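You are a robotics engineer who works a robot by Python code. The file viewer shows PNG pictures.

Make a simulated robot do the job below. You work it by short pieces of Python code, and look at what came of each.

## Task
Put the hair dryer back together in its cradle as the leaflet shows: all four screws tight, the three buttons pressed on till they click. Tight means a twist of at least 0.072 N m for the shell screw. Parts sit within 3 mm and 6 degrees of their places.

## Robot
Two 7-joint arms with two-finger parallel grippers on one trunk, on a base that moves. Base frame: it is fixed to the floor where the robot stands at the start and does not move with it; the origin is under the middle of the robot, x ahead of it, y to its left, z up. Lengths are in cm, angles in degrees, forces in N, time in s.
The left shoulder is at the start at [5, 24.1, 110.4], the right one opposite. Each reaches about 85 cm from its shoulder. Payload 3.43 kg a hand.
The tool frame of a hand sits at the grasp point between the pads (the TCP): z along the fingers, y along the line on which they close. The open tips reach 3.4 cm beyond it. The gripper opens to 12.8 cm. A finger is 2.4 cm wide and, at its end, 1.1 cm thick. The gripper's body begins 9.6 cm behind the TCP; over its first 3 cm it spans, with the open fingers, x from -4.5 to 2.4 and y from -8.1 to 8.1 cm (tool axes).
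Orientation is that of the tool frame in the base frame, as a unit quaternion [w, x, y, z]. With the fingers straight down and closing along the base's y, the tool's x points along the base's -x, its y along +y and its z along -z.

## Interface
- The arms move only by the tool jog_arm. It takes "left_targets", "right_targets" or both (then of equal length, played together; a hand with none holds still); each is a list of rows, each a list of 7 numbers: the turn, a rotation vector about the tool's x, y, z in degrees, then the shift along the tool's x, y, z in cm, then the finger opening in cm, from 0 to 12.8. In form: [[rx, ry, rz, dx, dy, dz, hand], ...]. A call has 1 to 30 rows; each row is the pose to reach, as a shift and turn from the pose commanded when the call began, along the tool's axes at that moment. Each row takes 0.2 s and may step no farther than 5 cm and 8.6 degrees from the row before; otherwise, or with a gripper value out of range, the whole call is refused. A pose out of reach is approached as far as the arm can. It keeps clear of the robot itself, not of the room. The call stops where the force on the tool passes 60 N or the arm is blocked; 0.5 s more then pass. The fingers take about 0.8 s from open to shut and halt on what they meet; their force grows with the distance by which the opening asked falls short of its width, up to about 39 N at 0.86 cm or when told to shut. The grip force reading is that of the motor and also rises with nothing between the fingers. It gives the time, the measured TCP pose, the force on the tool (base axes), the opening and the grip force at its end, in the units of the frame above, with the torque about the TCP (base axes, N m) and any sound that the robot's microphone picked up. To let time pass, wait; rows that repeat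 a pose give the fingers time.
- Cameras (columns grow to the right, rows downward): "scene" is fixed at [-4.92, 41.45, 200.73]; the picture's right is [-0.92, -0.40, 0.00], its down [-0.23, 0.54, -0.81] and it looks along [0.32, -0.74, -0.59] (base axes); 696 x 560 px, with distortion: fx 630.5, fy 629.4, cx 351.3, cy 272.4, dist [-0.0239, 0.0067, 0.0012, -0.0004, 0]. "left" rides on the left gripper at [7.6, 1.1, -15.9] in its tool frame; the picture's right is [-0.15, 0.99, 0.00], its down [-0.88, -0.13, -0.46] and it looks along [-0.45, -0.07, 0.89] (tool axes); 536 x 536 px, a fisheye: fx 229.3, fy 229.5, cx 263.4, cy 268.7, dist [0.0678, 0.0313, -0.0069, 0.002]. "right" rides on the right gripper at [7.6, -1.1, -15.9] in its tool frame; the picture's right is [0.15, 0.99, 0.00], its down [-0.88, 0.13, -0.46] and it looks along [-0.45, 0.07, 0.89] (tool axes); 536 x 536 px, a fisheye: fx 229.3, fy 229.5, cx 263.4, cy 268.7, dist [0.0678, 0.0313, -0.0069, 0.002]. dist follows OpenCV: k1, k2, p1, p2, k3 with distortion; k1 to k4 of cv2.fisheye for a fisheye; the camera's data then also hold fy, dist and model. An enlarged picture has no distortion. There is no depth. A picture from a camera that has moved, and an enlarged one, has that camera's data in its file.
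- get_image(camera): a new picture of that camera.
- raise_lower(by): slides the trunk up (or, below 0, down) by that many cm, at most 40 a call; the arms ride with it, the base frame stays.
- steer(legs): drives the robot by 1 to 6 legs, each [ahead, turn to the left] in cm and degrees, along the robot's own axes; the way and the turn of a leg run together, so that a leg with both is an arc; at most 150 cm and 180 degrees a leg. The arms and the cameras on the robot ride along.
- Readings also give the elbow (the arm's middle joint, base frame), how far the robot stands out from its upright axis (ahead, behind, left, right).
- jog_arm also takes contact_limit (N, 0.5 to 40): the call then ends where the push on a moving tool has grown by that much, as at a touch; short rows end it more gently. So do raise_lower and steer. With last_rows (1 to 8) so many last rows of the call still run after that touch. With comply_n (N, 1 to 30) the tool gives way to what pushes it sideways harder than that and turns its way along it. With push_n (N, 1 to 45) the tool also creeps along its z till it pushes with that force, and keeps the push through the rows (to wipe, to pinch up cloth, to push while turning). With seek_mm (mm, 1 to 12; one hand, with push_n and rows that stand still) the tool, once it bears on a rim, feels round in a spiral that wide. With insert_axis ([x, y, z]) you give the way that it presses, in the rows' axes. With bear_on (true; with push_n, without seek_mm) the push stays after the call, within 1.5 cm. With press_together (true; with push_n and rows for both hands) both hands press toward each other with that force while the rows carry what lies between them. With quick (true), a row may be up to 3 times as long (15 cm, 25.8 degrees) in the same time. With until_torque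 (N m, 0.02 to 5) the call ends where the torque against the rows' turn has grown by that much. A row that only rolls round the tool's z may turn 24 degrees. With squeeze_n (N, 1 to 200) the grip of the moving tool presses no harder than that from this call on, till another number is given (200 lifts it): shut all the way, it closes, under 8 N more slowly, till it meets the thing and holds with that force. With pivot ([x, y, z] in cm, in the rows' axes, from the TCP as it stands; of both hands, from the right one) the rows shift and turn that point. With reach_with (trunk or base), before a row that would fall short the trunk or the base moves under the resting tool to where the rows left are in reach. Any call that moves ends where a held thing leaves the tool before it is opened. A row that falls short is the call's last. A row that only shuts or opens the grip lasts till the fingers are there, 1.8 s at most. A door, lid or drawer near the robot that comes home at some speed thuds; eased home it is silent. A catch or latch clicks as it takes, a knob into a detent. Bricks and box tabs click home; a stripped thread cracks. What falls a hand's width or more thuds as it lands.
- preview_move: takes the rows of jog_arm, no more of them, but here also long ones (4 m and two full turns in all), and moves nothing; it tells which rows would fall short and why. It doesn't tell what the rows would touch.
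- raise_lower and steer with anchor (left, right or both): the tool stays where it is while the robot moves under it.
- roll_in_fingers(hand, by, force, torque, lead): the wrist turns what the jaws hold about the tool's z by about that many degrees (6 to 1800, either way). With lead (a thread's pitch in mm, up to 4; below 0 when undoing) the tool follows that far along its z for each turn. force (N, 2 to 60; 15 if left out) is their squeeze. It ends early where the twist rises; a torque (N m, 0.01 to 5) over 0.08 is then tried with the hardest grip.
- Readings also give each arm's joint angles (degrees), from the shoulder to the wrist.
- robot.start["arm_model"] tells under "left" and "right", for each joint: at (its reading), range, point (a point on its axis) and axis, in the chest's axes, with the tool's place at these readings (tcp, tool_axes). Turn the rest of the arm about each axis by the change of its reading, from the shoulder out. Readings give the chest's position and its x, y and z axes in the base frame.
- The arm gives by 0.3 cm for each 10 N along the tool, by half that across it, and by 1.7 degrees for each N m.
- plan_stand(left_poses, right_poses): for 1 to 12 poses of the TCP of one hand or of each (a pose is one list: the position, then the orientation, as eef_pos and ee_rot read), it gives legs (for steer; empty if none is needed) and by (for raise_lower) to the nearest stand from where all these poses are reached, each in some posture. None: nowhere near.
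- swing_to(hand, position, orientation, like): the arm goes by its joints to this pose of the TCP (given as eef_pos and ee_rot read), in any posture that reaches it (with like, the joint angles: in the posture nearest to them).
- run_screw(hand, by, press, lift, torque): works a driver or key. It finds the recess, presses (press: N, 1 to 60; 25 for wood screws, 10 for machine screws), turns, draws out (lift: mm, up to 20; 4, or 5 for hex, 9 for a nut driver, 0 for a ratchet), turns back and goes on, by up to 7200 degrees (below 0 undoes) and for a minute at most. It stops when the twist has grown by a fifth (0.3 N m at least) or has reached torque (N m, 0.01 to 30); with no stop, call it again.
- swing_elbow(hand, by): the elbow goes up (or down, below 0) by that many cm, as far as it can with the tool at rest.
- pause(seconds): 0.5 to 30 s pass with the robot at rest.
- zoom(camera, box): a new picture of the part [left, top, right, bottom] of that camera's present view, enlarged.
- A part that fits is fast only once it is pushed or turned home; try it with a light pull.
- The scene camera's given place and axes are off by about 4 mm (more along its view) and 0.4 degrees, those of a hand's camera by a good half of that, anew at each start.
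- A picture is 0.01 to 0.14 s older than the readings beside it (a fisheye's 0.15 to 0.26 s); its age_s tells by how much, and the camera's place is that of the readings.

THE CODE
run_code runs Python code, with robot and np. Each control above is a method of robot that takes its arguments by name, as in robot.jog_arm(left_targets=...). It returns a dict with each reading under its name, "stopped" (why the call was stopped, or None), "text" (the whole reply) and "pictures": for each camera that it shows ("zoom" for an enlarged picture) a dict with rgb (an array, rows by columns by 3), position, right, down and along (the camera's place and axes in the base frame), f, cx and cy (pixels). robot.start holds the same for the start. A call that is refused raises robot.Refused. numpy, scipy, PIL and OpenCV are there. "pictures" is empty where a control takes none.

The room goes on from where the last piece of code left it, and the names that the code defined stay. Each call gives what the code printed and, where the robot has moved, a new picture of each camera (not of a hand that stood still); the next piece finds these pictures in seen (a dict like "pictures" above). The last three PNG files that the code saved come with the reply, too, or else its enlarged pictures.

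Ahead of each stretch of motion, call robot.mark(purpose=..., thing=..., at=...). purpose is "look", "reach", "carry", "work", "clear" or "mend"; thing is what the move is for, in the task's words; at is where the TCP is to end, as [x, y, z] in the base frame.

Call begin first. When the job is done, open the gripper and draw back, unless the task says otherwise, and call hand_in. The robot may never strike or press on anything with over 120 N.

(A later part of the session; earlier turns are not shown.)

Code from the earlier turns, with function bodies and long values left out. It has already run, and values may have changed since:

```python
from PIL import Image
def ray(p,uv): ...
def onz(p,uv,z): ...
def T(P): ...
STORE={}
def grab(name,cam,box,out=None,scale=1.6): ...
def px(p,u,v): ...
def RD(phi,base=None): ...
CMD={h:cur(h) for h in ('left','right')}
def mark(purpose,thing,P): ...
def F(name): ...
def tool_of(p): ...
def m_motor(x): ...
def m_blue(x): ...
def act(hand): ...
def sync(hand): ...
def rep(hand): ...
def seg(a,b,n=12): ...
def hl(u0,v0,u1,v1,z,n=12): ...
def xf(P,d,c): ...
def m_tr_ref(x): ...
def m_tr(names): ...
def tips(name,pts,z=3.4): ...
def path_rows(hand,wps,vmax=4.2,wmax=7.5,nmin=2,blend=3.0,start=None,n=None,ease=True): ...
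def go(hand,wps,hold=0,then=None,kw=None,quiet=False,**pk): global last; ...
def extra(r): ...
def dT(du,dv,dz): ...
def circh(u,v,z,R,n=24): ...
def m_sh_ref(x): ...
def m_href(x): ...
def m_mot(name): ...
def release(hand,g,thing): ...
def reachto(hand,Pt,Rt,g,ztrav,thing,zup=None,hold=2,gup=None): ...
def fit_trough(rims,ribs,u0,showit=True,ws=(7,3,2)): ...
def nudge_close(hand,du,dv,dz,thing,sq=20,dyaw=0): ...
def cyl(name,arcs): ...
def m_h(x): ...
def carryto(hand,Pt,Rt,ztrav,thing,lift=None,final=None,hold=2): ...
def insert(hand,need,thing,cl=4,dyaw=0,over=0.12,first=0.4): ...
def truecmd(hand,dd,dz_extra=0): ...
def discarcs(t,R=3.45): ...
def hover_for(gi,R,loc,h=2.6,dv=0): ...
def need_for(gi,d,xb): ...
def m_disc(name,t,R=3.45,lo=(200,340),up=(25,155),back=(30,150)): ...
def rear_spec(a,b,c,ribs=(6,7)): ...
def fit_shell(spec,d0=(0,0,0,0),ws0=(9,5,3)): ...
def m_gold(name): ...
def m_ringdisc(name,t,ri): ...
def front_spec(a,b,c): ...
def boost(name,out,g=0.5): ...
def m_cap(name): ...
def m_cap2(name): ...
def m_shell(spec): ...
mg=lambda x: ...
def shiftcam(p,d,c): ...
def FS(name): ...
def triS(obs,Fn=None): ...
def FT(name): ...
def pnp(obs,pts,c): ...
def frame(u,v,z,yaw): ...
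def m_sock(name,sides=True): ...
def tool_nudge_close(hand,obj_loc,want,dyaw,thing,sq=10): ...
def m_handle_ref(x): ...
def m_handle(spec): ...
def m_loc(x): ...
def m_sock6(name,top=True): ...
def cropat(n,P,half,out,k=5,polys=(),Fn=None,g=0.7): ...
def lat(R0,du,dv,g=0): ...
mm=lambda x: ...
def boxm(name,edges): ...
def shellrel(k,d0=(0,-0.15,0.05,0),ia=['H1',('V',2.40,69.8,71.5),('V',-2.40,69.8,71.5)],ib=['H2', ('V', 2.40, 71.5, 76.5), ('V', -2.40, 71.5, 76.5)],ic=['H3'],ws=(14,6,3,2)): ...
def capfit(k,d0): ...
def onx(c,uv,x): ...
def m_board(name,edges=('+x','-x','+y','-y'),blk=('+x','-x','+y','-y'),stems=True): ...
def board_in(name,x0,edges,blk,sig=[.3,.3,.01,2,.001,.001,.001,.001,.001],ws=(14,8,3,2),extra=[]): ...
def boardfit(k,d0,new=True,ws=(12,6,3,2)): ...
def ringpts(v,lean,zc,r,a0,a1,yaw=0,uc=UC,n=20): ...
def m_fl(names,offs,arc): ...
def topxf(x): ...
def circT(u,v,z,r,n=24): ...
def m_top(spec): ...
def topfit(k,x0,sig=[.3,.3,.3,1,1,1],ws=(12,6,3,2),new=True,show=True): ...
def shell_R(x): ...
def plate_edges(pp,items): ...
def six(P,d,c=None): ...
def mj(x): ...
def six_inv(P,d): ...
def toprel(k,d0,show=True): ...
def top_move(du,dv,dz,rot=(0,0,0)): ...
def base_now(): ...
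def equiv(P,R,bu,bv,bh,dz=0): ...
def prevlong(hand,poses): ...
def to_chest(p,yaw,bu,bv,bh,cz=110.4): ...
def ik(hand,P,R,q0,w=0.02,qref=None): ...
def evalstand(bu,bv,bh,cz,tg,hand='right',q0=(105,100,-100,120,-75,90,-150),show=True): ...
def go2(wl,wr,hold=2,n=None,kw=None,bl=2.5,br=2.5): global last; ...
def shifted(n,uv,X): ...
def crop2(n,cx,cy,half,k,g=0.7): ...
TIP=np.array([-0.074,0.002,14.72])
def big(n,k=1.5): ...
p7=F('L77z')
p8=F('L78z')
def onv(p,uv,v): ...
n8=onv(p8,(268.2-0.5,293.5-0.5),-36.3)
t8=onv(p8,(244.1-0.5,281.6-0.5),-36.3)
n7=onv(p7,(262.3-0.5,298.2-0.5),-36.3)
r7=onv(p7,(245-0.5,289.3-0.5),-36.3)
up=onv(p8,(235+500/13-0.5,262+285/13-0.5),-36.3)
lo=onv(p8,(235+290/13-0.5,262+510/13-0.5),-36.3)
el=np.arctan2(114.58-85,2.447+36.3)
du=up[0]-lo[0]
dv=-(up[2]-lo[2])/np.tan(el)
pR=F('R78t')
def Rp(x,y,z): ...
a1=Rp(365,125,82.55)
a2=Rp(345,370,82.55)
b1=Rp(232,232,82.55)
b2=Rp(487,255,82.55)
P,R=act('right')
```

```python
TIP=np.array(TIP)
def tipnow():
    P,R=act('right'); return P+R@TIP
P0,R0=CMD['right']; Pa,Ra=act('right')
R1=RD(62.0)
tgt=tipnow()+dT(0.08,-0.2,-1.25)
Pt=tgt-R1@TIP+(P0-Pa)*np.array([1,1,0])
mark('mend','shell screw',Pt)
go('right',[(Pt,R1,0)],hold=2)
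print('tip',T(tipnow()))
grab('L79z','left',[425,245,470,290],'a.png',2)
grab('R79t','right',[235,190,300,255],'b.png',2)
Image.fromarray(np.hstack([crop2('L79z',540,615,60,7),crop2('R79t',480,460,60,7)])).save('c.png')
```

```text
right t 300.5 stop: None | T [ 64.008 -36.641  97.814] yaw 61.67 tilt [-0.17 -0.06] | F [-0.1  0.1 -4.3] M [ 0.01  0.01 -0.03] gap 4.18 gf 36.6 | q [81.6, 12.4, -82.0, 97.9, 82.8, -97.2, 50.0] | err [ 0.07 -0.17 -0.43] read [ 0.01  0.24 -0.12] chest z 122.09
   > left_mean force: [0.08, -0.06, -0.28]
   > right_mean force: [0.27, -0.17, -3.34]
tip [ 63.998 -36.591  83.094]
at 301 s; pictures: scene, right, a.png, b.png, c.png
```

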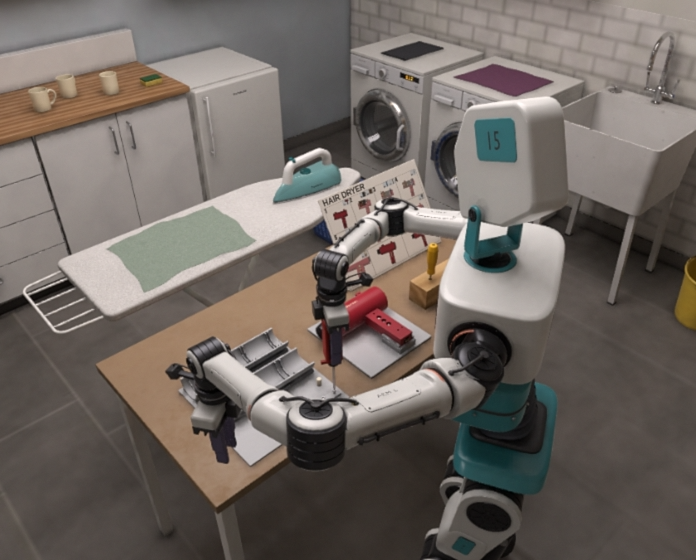

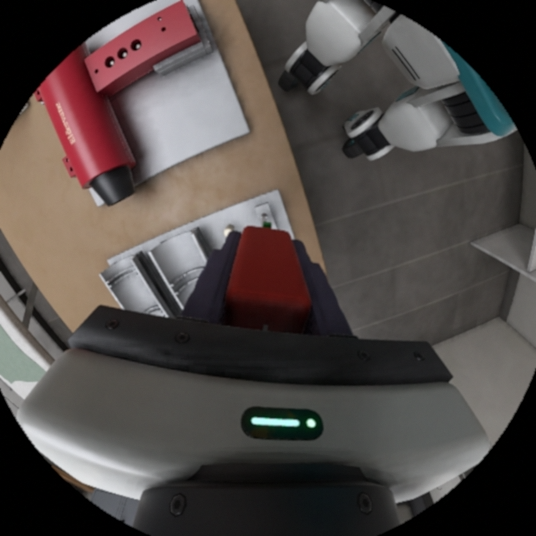

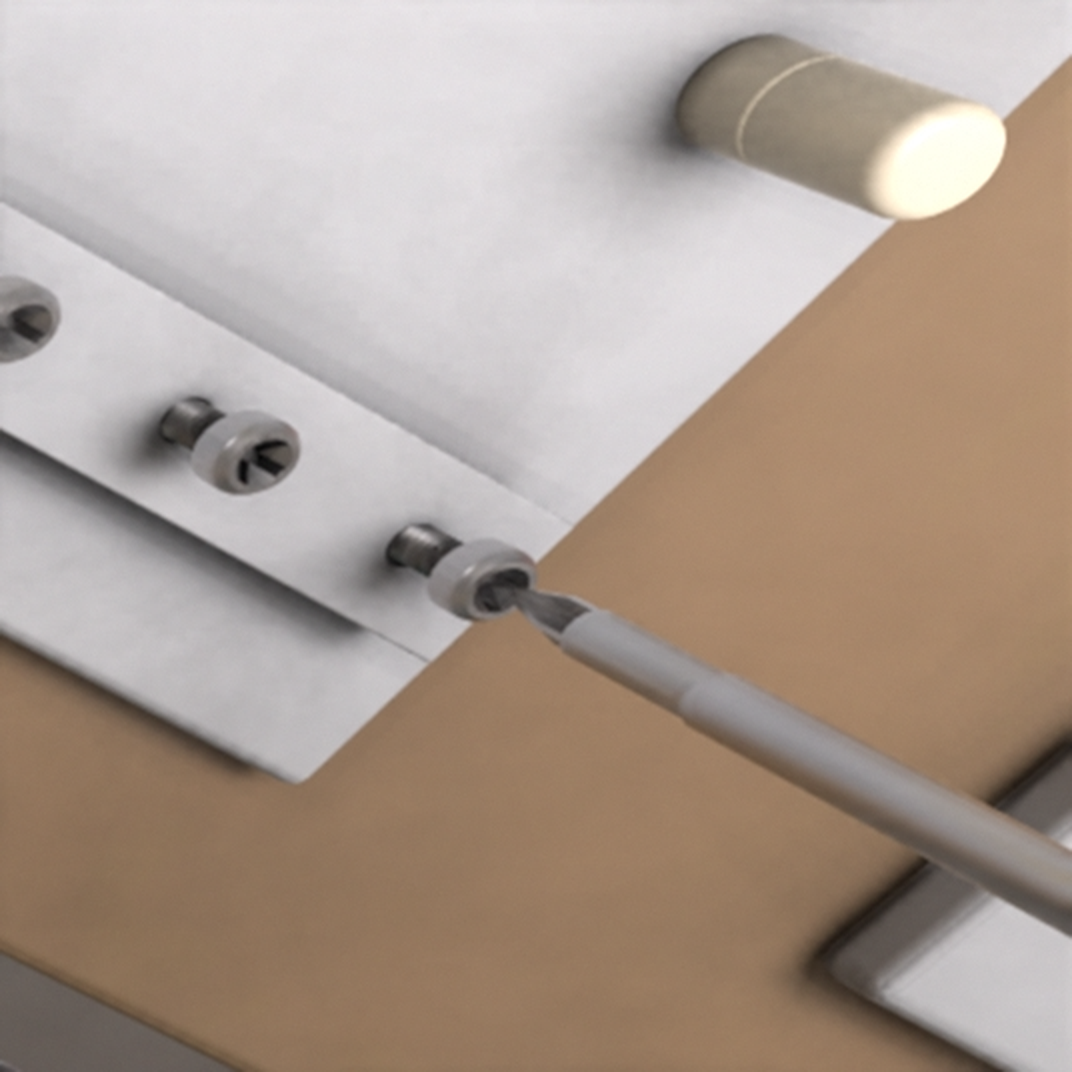

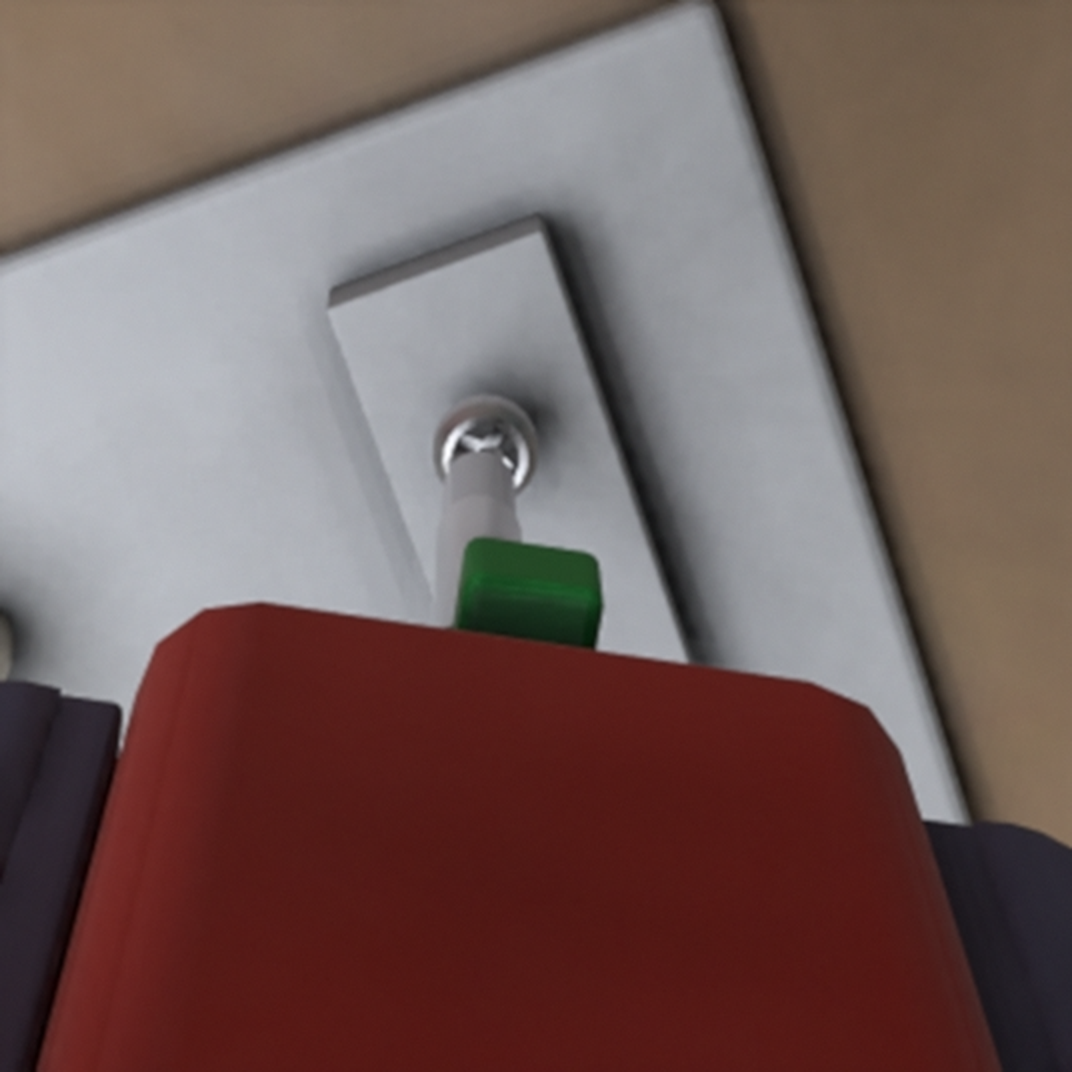

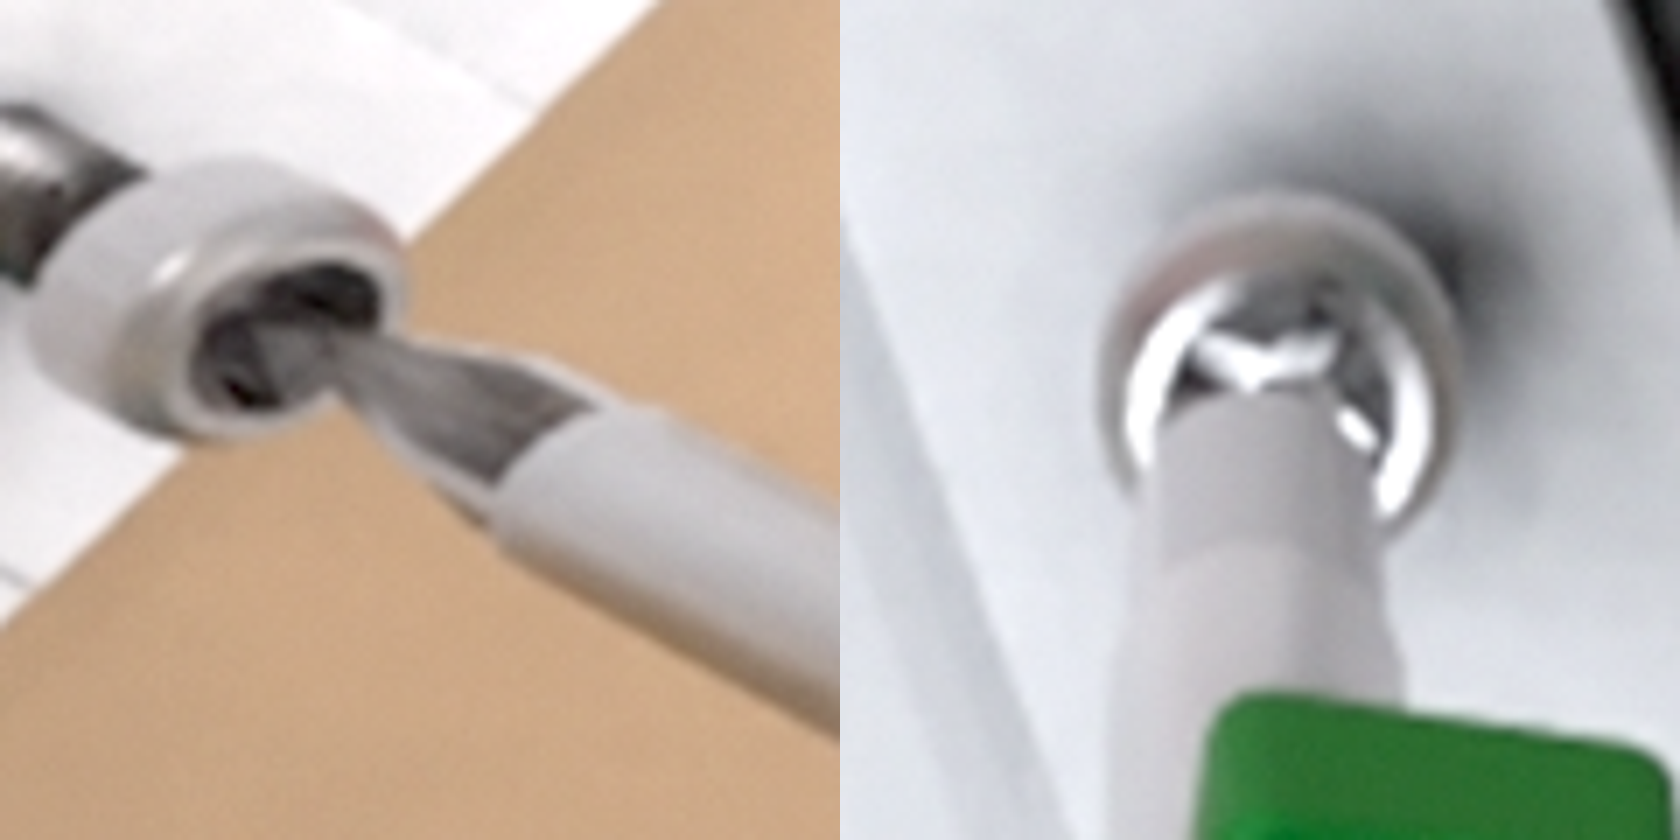

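```python
P0,R0=CMD['right']
mark('work','shell screw',P0+dT(0,0,-0.9))
last=robot.jog_arm(right_targets=[lat(R0,-0.02,0.02)]*5,push_n=5.0)
rep('right'); extra(last); sync('right'); print('tip',T(tipnow()))
grab('L80z','left',[425,245,470,290],'a.png',2)
grab('R80t','right',[235,190,300,255],'b.png',2)
Image.fromarray(np.hstack([crop2('L80z',510,595,60,7),crop2('R80t',480,460,60,7)])).save('c.png')
```

```text
right t 301.7 stop: None | T [ 63.909 -36.384  97.387] yaw 61.69 tilt [-0.06  0.07] | F [-0.2 -0.1  3.1] M [ 0.03 -0.02  0.04] gap 4.18 gf 37.1 | q [81.1, 12.3, -82.4, 98.0, 82.2, -96.8, 50.2] | err [-0.03  0.09 -0.86] read [-0.11  0.01 -0.01] chest z 122.1
   > left_mean force: [-0.2, -0.13, 0.01]
   > right_mean force: [0.06, 0.0, -0.52]
tip [ 63.931 -36.285  82.679]
at 302 s; pictures: scene, right, a.png, b.png, c.png
```

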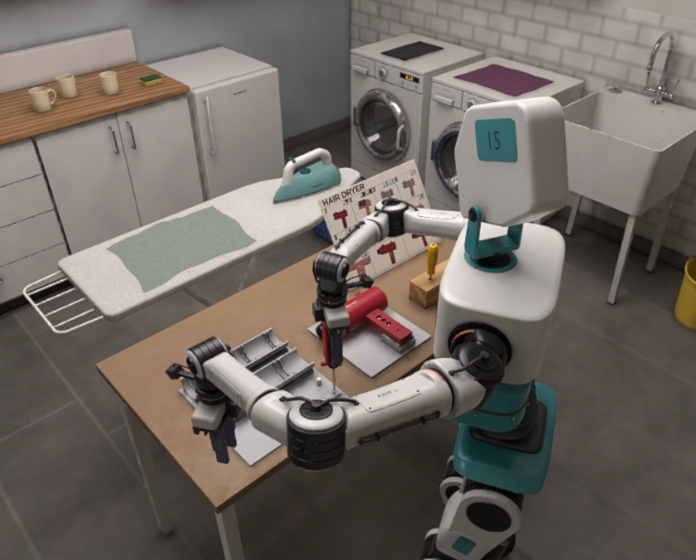

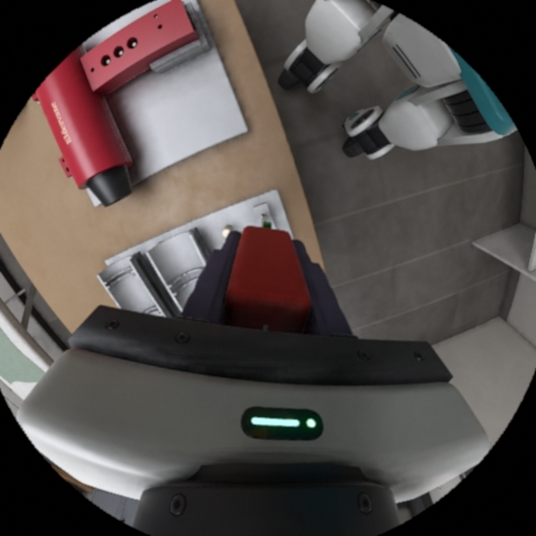

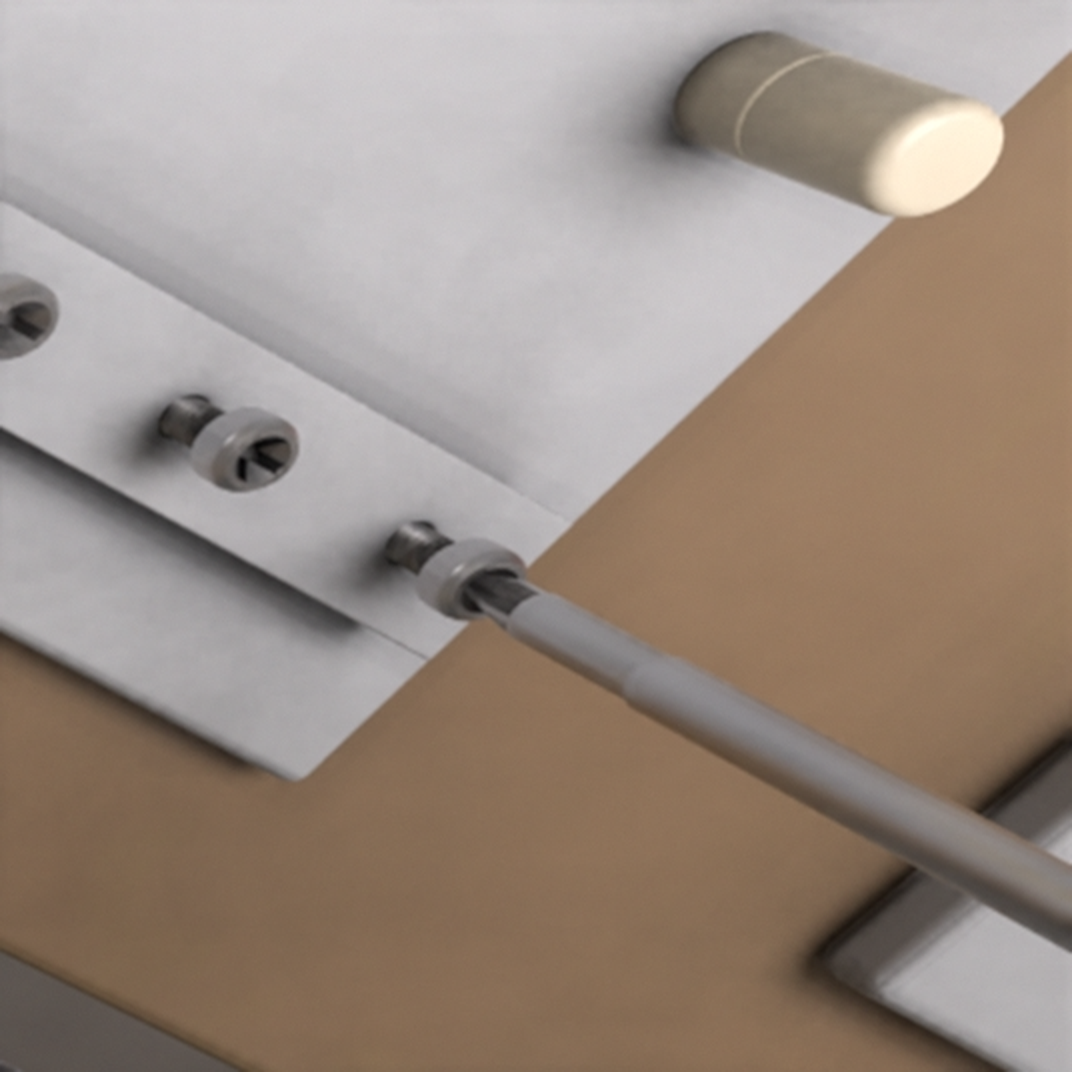

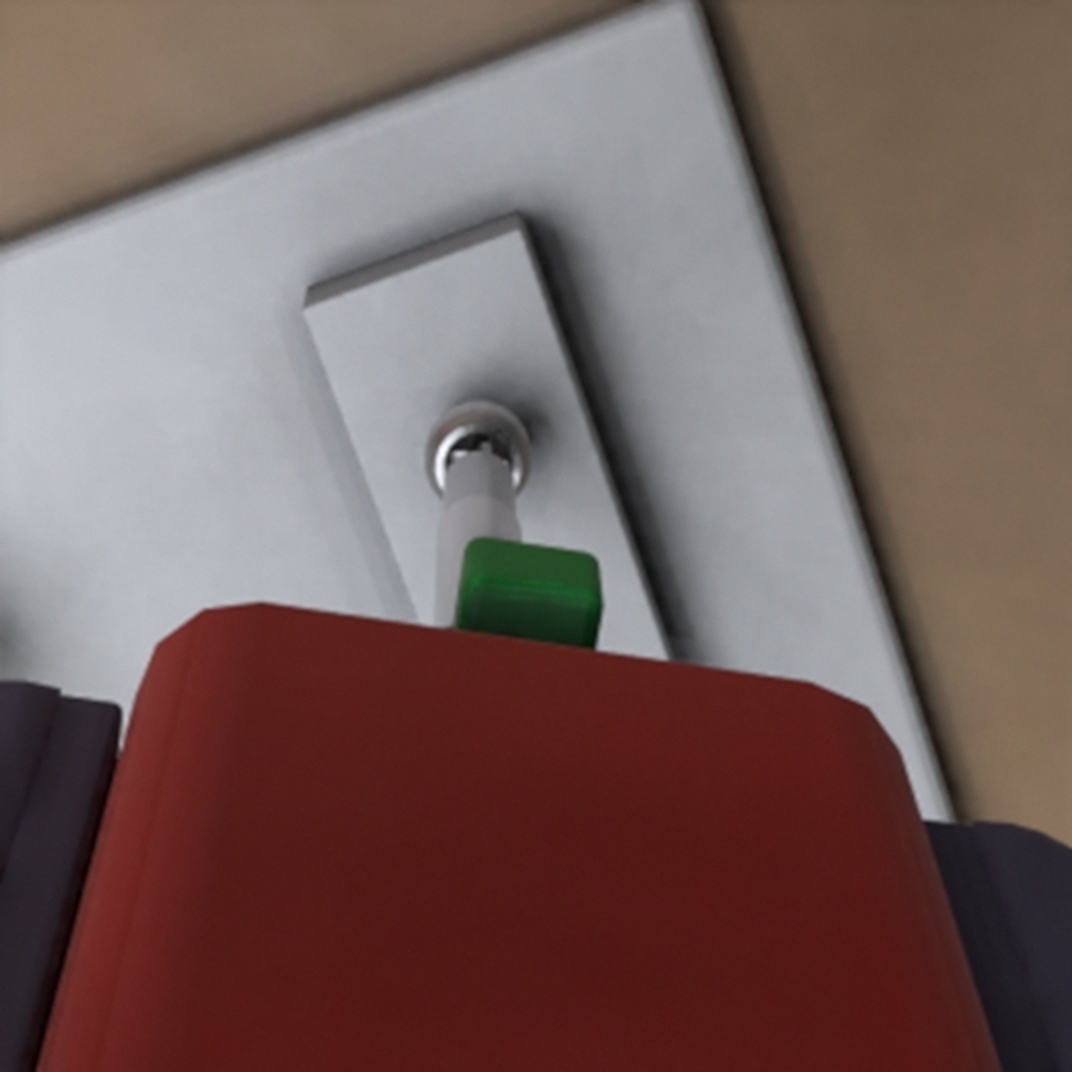

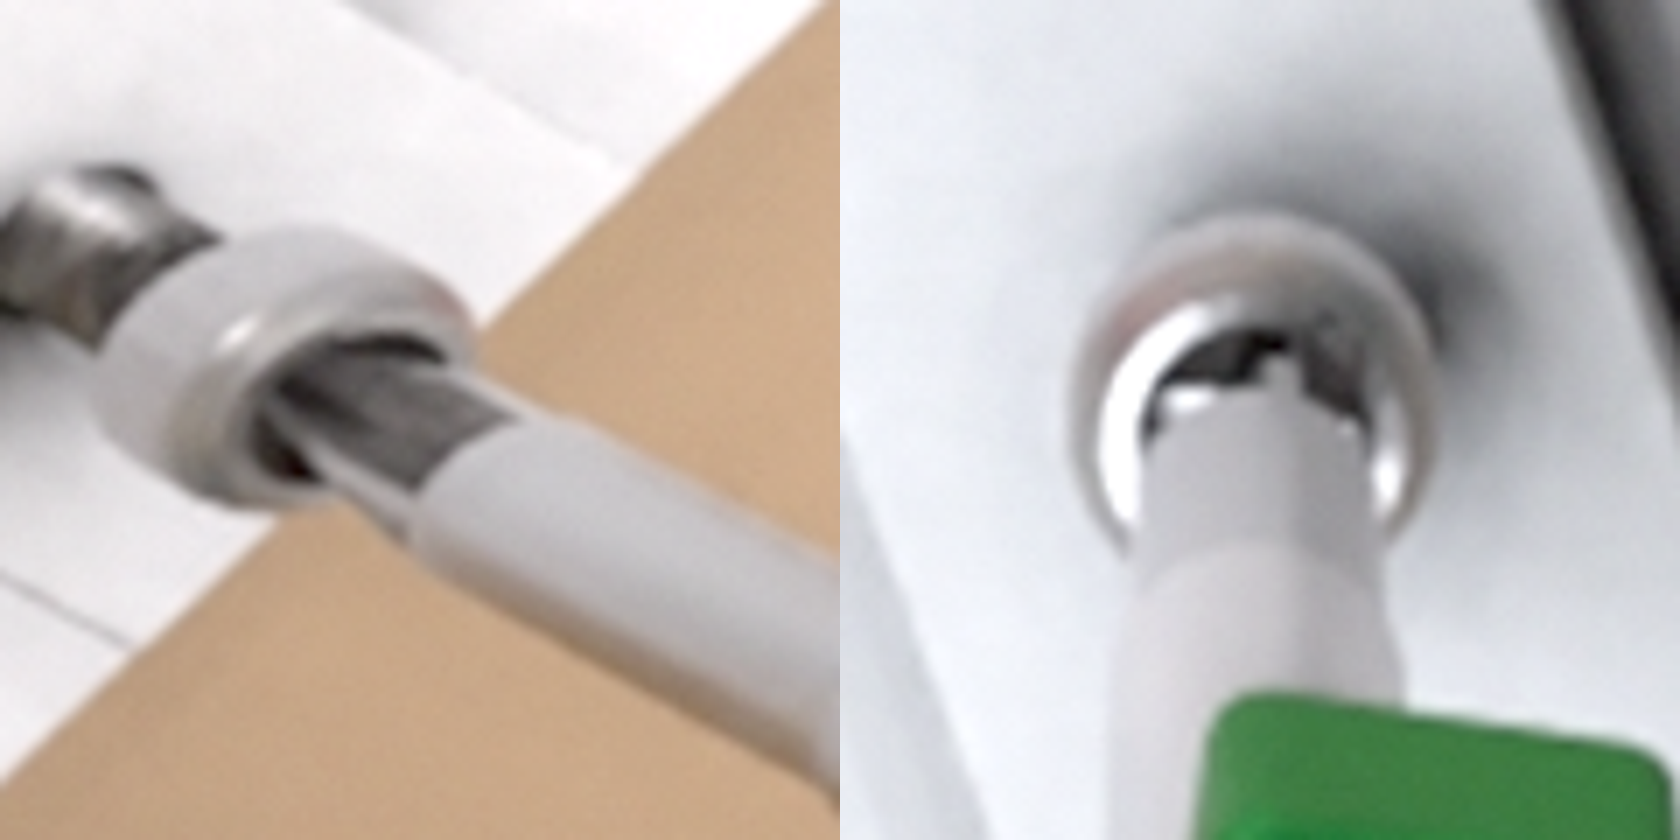

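```python
P0,R0=CMD['right']
mark('carry','shell screw',P0+dT(0,0,2.3))
go('right',[(P0+dT(0.03,0,2.3),R0,0,0.5)],hold=2)
print('tip',T(tipnow()))
grab('L81z','left',[425,245,480,300],'a.png',2)
grab('R81t','right',[235,190,300,255],'b.png',2)
```

```text
right t 304.5 stop: None | T [ 63.899 -36.601  99.445] yaw 61.70 tilt [-0.14 -0.14] | F [ 0.7 -0.1 -3.1] M [0.02 0.02 0.02] gap 4.18 gf 36.9 | q [82.8, 12.2, -80.6, 98.2, 84.2, -98.8, 50.6] | err [-0.05 -0.22 -0.24] read [-0.07  0.26  0.01] chest z 122.09
   > left_mean force: [-0.17, 0.03, 0.08]
   > right_mean force: [-0.07, -0.25, -3.21]
tip [ 63.895 -36.572  84.725]
at 305 s; pictures: scene, right, a.png, b.png
```

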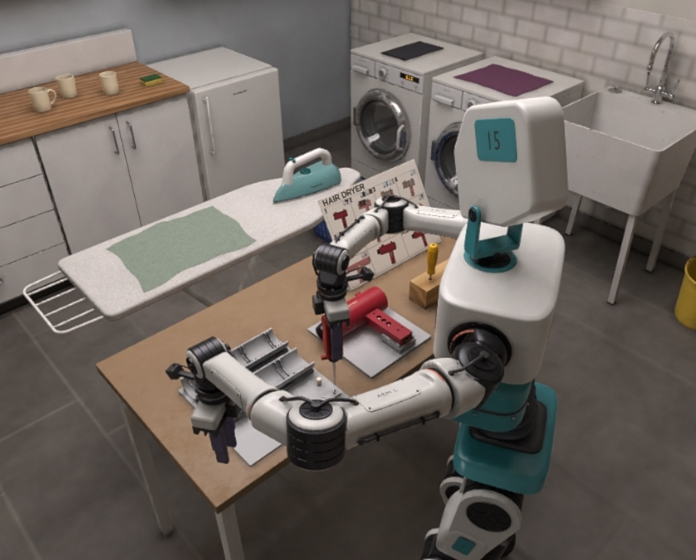

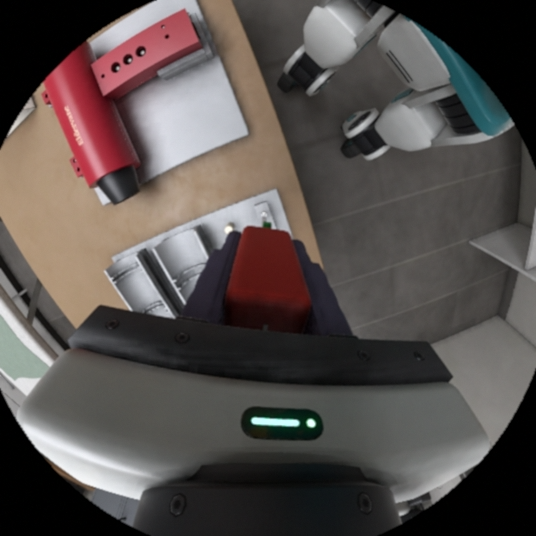

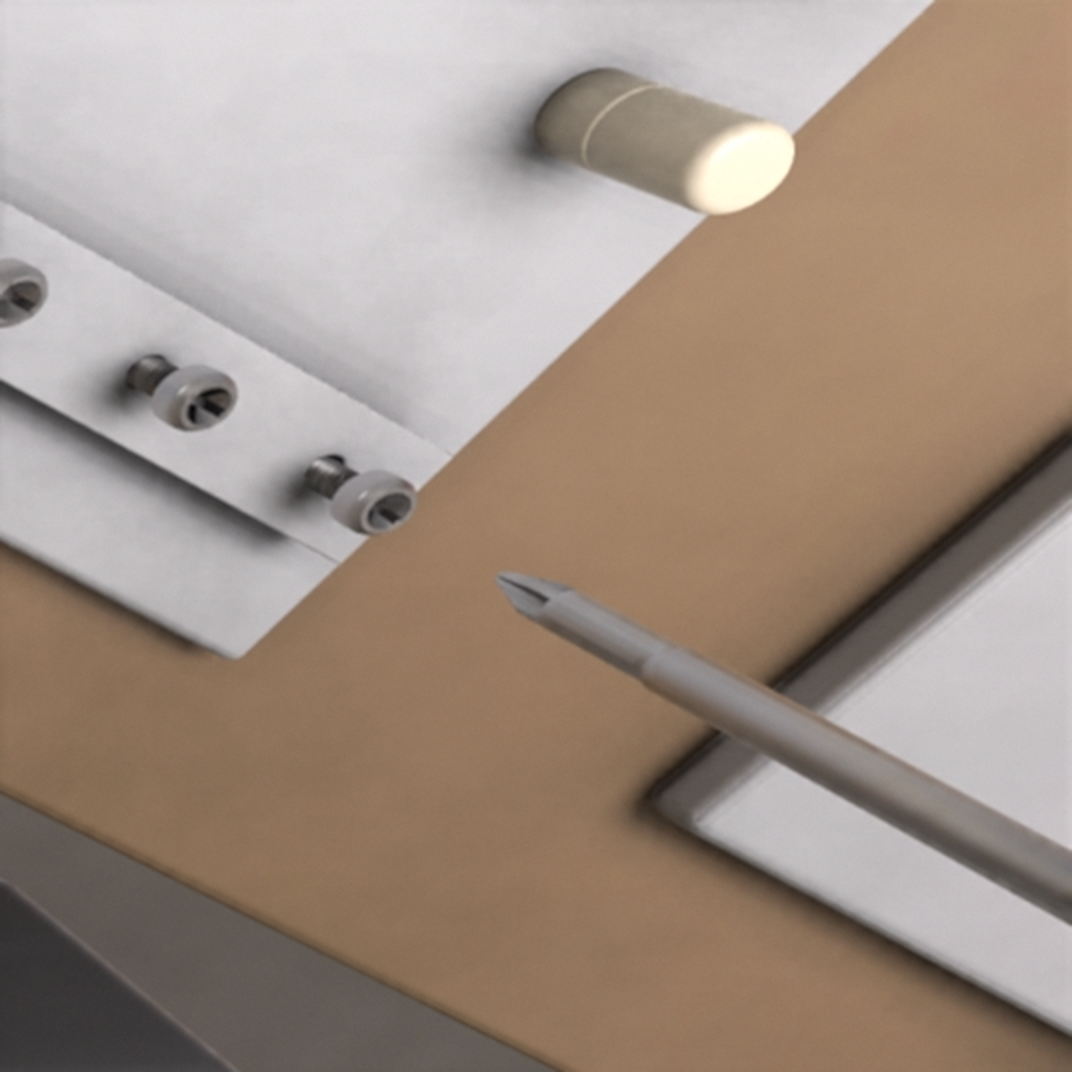

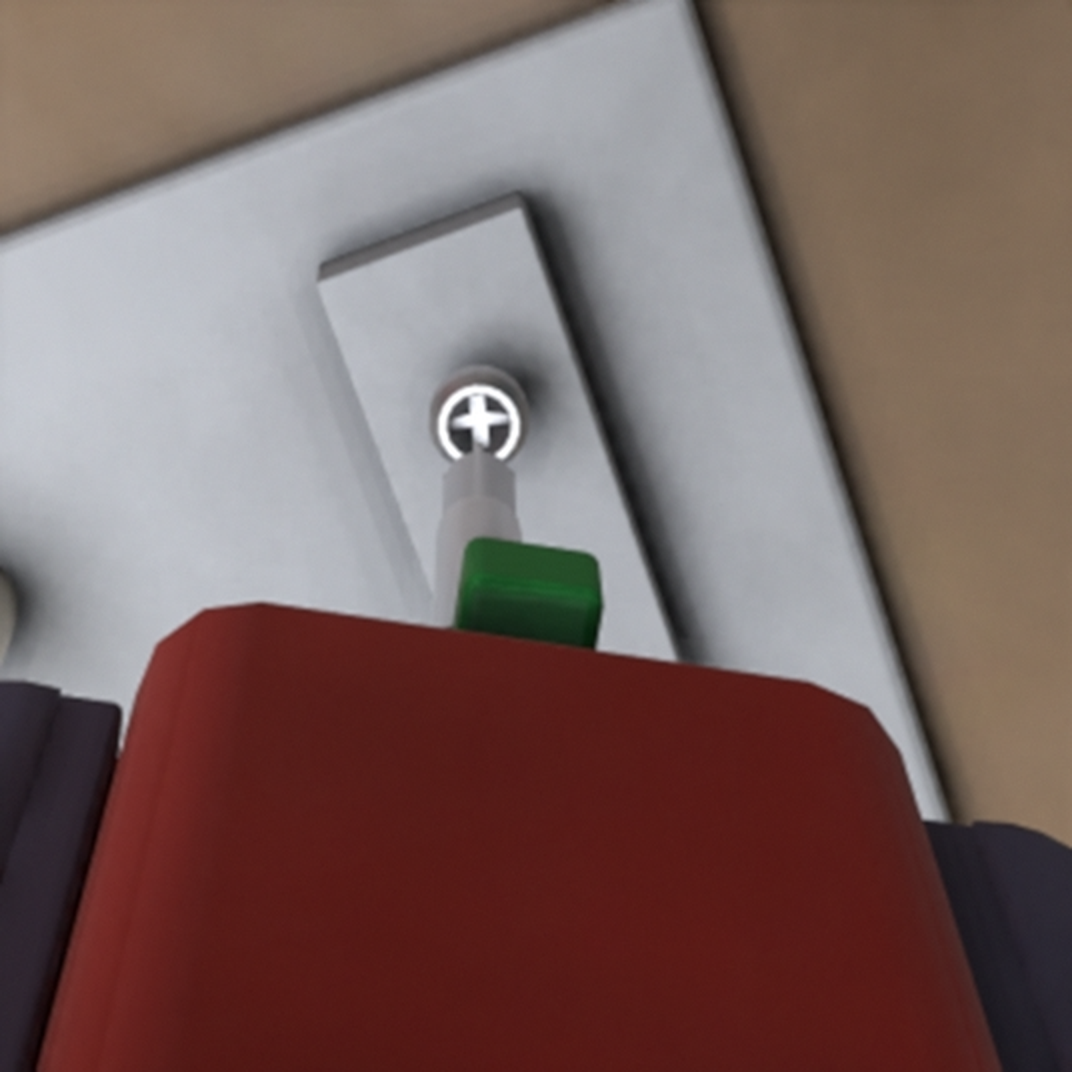

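```python
def offs(nR,uvR,nL=None,uvL=None,uvT=None,zh=82.86):
    pR=F(nR); Pc,Rc=tool_of(pR) if False else act('right')
    tip=Pc+Rc@TIP; h=onz(pR,px(STORE[nR],*uvR),zh)
    ax=tip+Rc[:,2]*((zh-tip[2])/Rc[2,2])
    print('R: head',T(h),'axis',T(ax),'off',T(h-ax).round(3),'tip z',tip[2].round(2))
    if nL:
        pL=F(nL); a=onv(pL,px(STORE[nL],*uvL),-36.3); b=onv(pL,px(STORE[nL],*uvT),-36.3); print('L: head',a,'tip',b)
offs('R81t',(479,424),'L81z',(389,511),(498,577))
Image.fromarray(np.hstack([crop2('L81z',450,540,70,6),crop2('R81t',480,440,60,7)])).save('c.png')
```

```text
R: head [ 63.96  -36.437  82.86 ] axis [ 63.891 -36.577  82.86 ] off [0.069 0.14  0.   ] tip z 84.73
L: head [ 63.959 -36.3    82.961] tip [ 63.896 -36.3    84.734]
at 305 s; pictures: c.png
```

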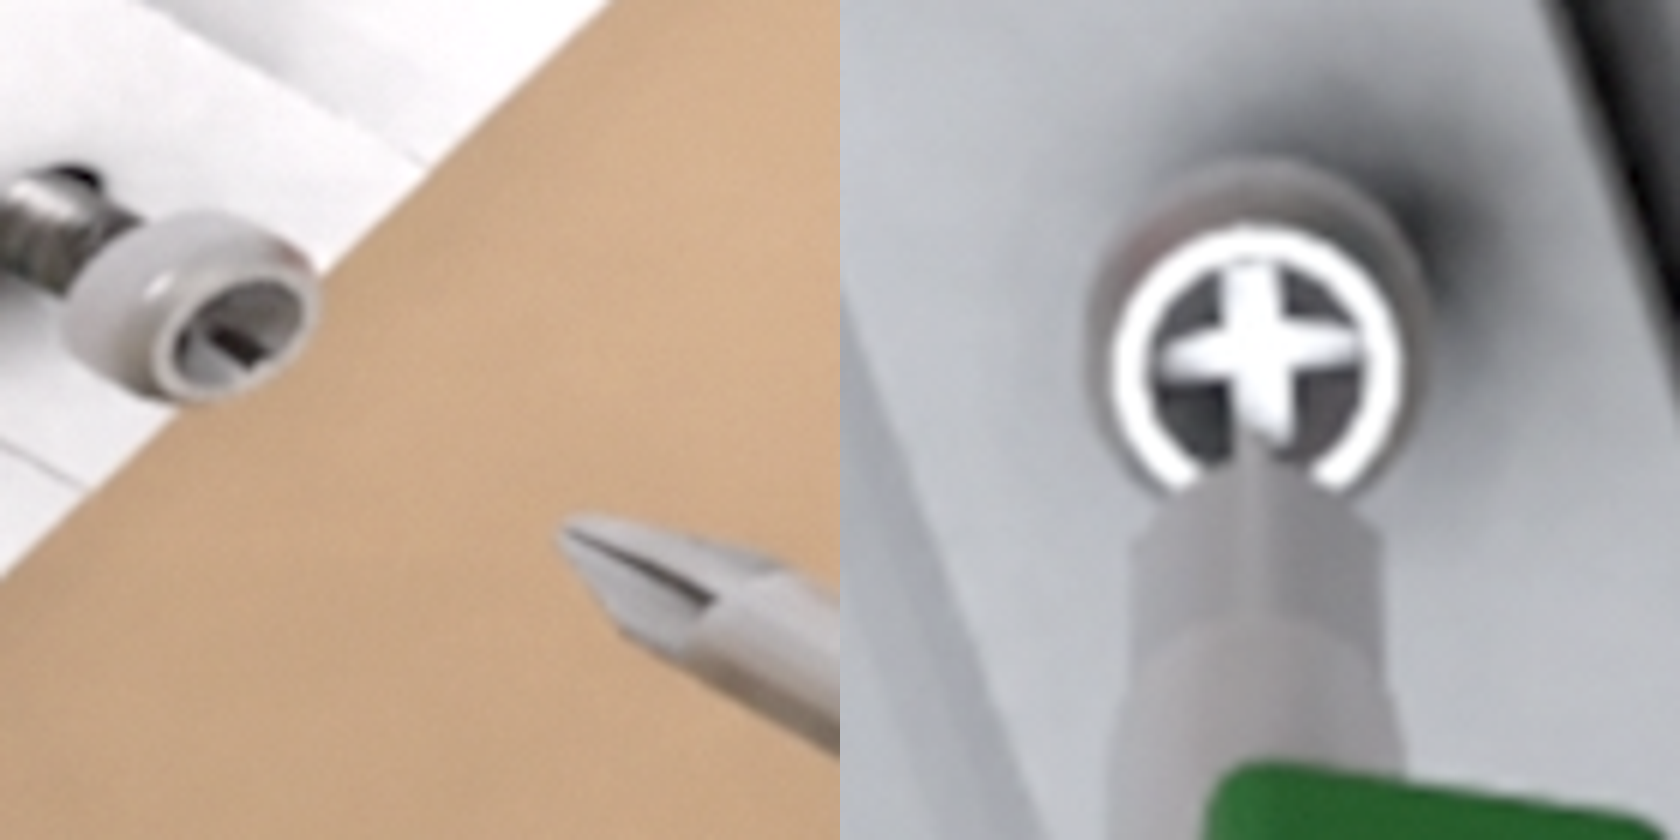

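```python
P0,R0=CMD['right']; Pa,Ra=act('right')
Pt=P0+dT(0.08,0.10,-1.55)
mark('mend','shell screw',Pt+dT(0,0,-0.6))
go('right',[(Pt,R0,0,1.0)],hold=1)
print('tip',T(tipnow()))
grab('L82z','left',[425,245,470,290],None,2); grab('R82t','right',[235,190,300,255],None,2)
last=robot.jog_arm(right_targets=[lat(R0,0,0)]*5,push_n=3.5)
rep('right'); extra(last); sync('right'); print('tip',T(tipnow()))
grab('L83z','left',[425,245,470,290],None,2); grab('R83t','right',[235,190,300,255],None,2)
Image.fromarray(np.hstack([crop2('L82z',510,595,60,7),crop2('R82t',480,460,60,7)])).save('a.png')
Image.fromarray(np.hstack([crop2('L83z',510,595,60,7),crop2('R83t',480,460,60,7)])).save('b.png')
```

```text
right t 305.6 stop: None | T [ 64.186 -36.38   97.931] yaw 61.62 tilt [-0.16 -0.25] | F [-1.   0.  -2.8] M [-0.04 -0.02 -0.02] gap 4.18 gf 37.0 | q [81.4, 12.1, -81.7, 97.6, 82.6, -97.5, 49.9] | err [ 0.16 -0.1  -0.21] read [-0.11  0.1  -0.12] chest z 122.09
tip [ 64.179 -36.379  83.211]
right t 306.8 stop: None | T [ 64.    -36.398  97.362] yaw 61.66 tilt [-0.18 -0.16] | F [0.8 0.  0.2] M [-0.04  0.05  0.  ] gap 4.18 gf 37.6 | q [80.9, 12.1, -82.1, 97.6, 82.1, -97.1, 50.0] | err [-0.03 -0.12 -0.78] read [-0.01  0.08 -0.07] chest z 122.1
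   > left_mean force: [-0.25, 0.34, 0.2]
   > right_mean force: [-0.11, 0.12, -2.41]
tip [ 63.988 -36.373  82.642]
at 307 s; pictures: scene, right, a.png, b.png
```

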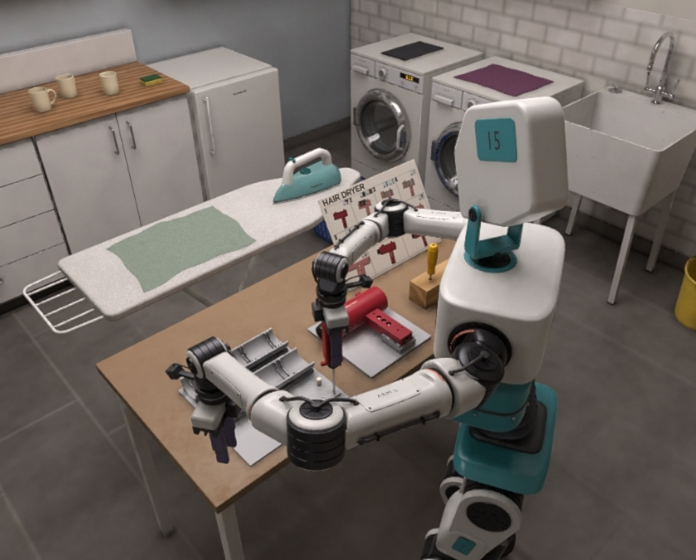

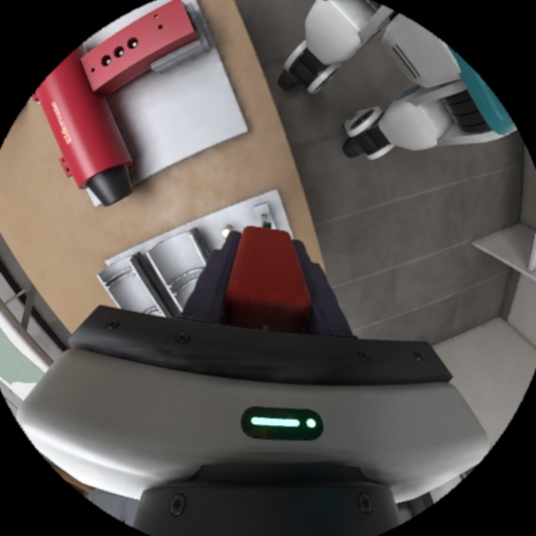

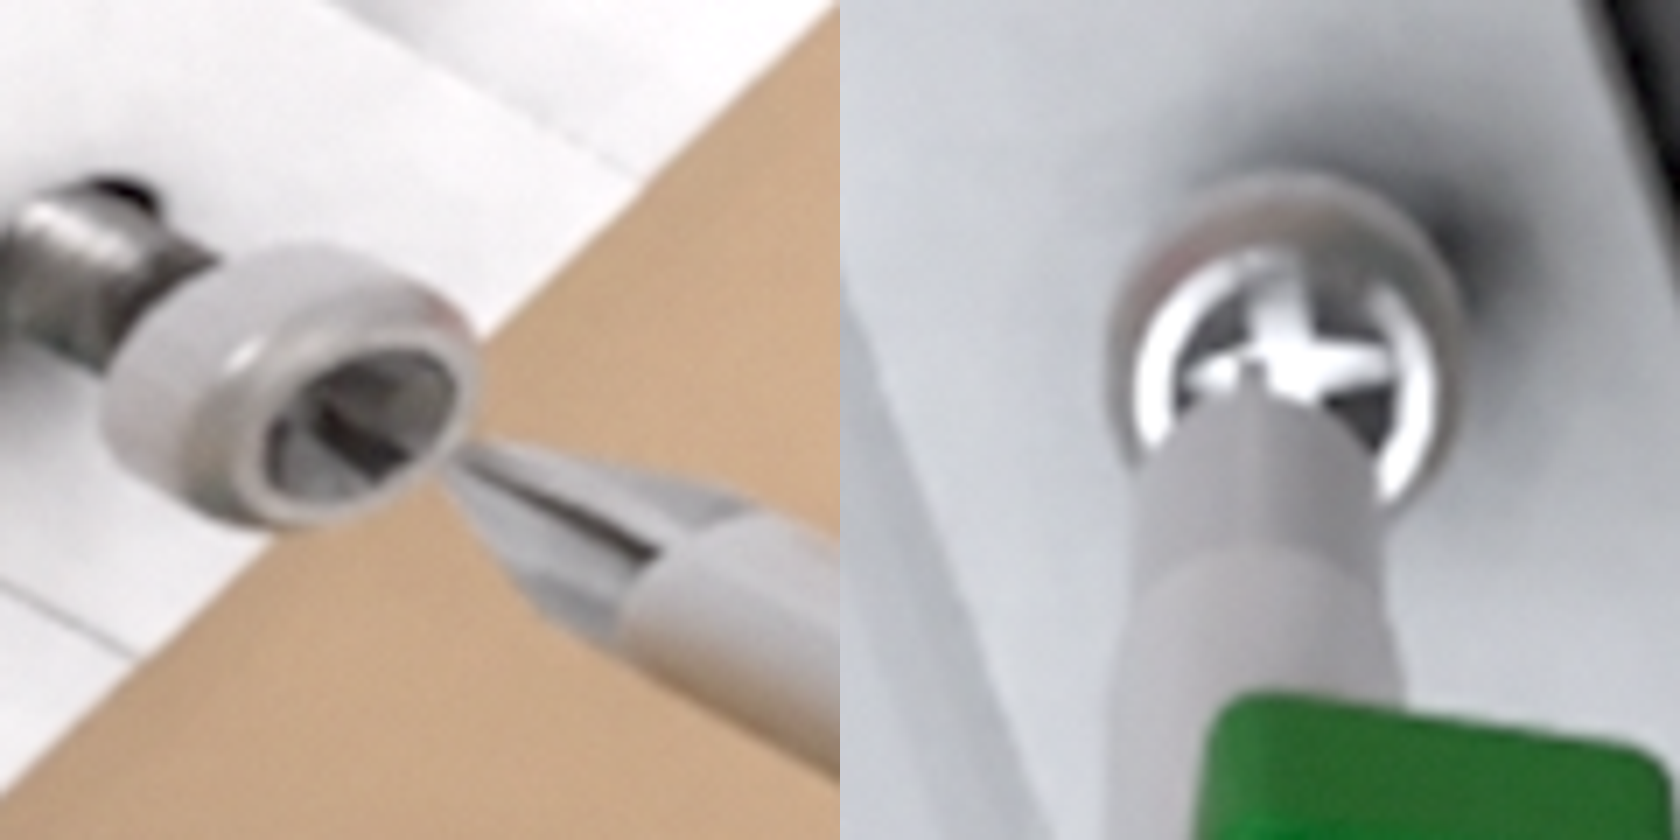

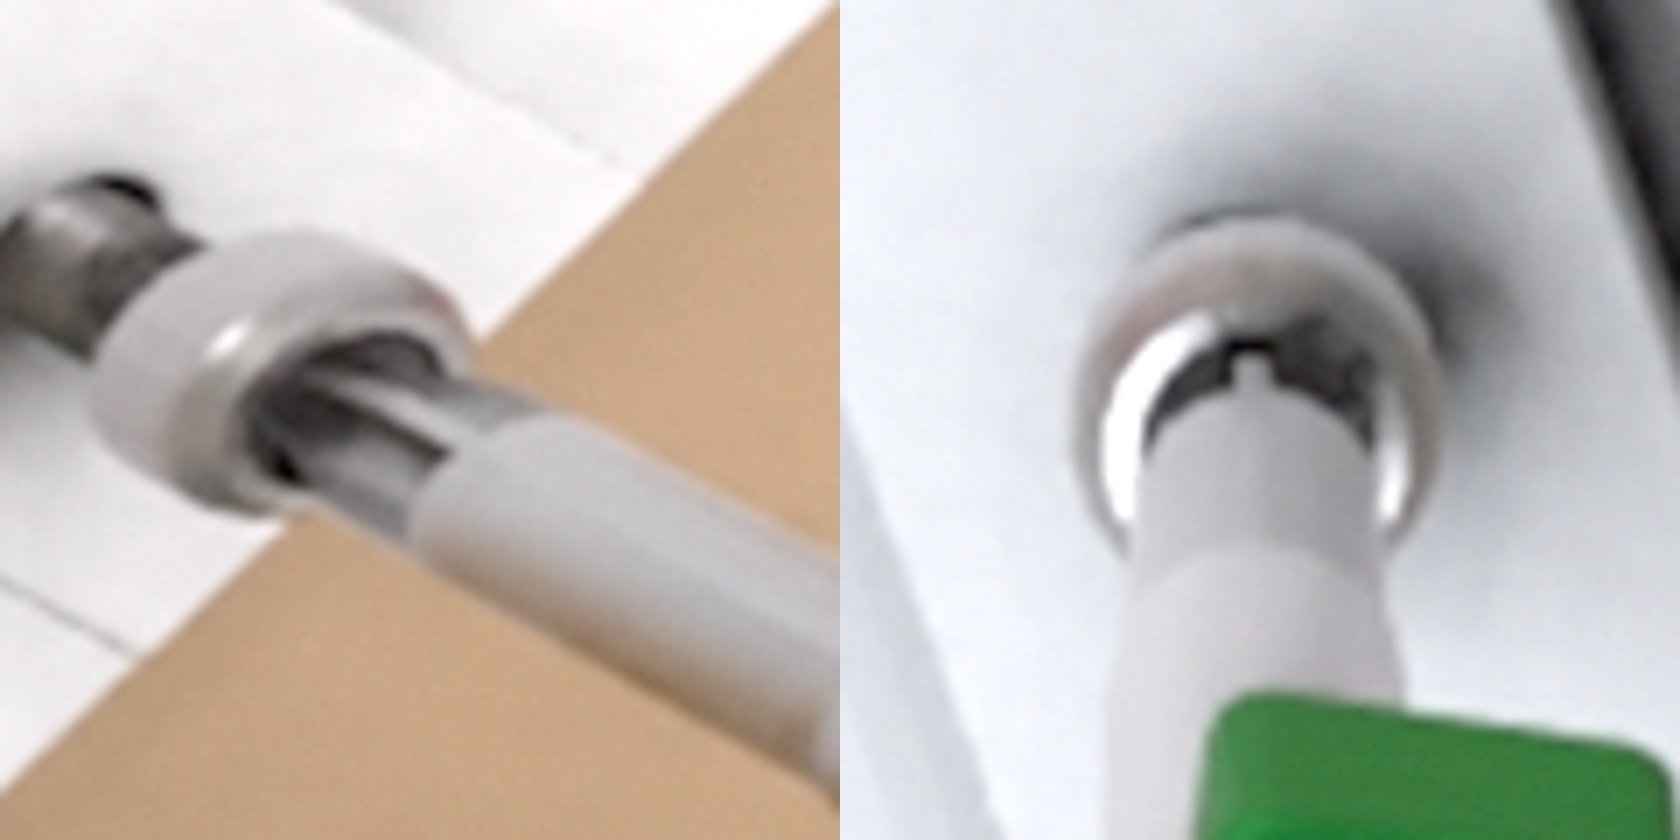

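```python
P0,R0=CMD['right']
mark('carry','shell screw',P0+dT(0,0,0.7))
go('right',[(P0+dT(0.0,0.03,0.75),R0,0,0.3)],hold=2)
print('tip',T(tipnow()))
grab('L84z','left',[425,245,470,290],'a.png',2); grab('R84t','right',[235,190,300,255],None,2)
Image.fromarray(np.hstack([crop2('L84z',510,595,60,7),crop2('R84t',480,460,60,7)])).save('b.png')
```

```text
right t 308.3 stop: None | T [ 63.926 -36.466  98.053] yaw 61.67 tilt [-0.1 -0.1] | F [ 0.1  0.5 -3.4] M [-0.01 -0.01 -0.03] gap 4.18 gf 36.5 | q [81.4, 12.1, -81.6, 97.8, 82.6, -97.7, 50.1] | err [-0.07 -0.1  -0.06] read [ 0.1   0.22 -0.08] chest z 122.09
   > left_mean force: [-0.08, 0.14, 0.07]
   > right_mean force: [-0.11, 0.35, -3.33]
tip [ 63.935 -36.425  83.333]
at 308 s; pictures: scene, right, a.png, b.png
```

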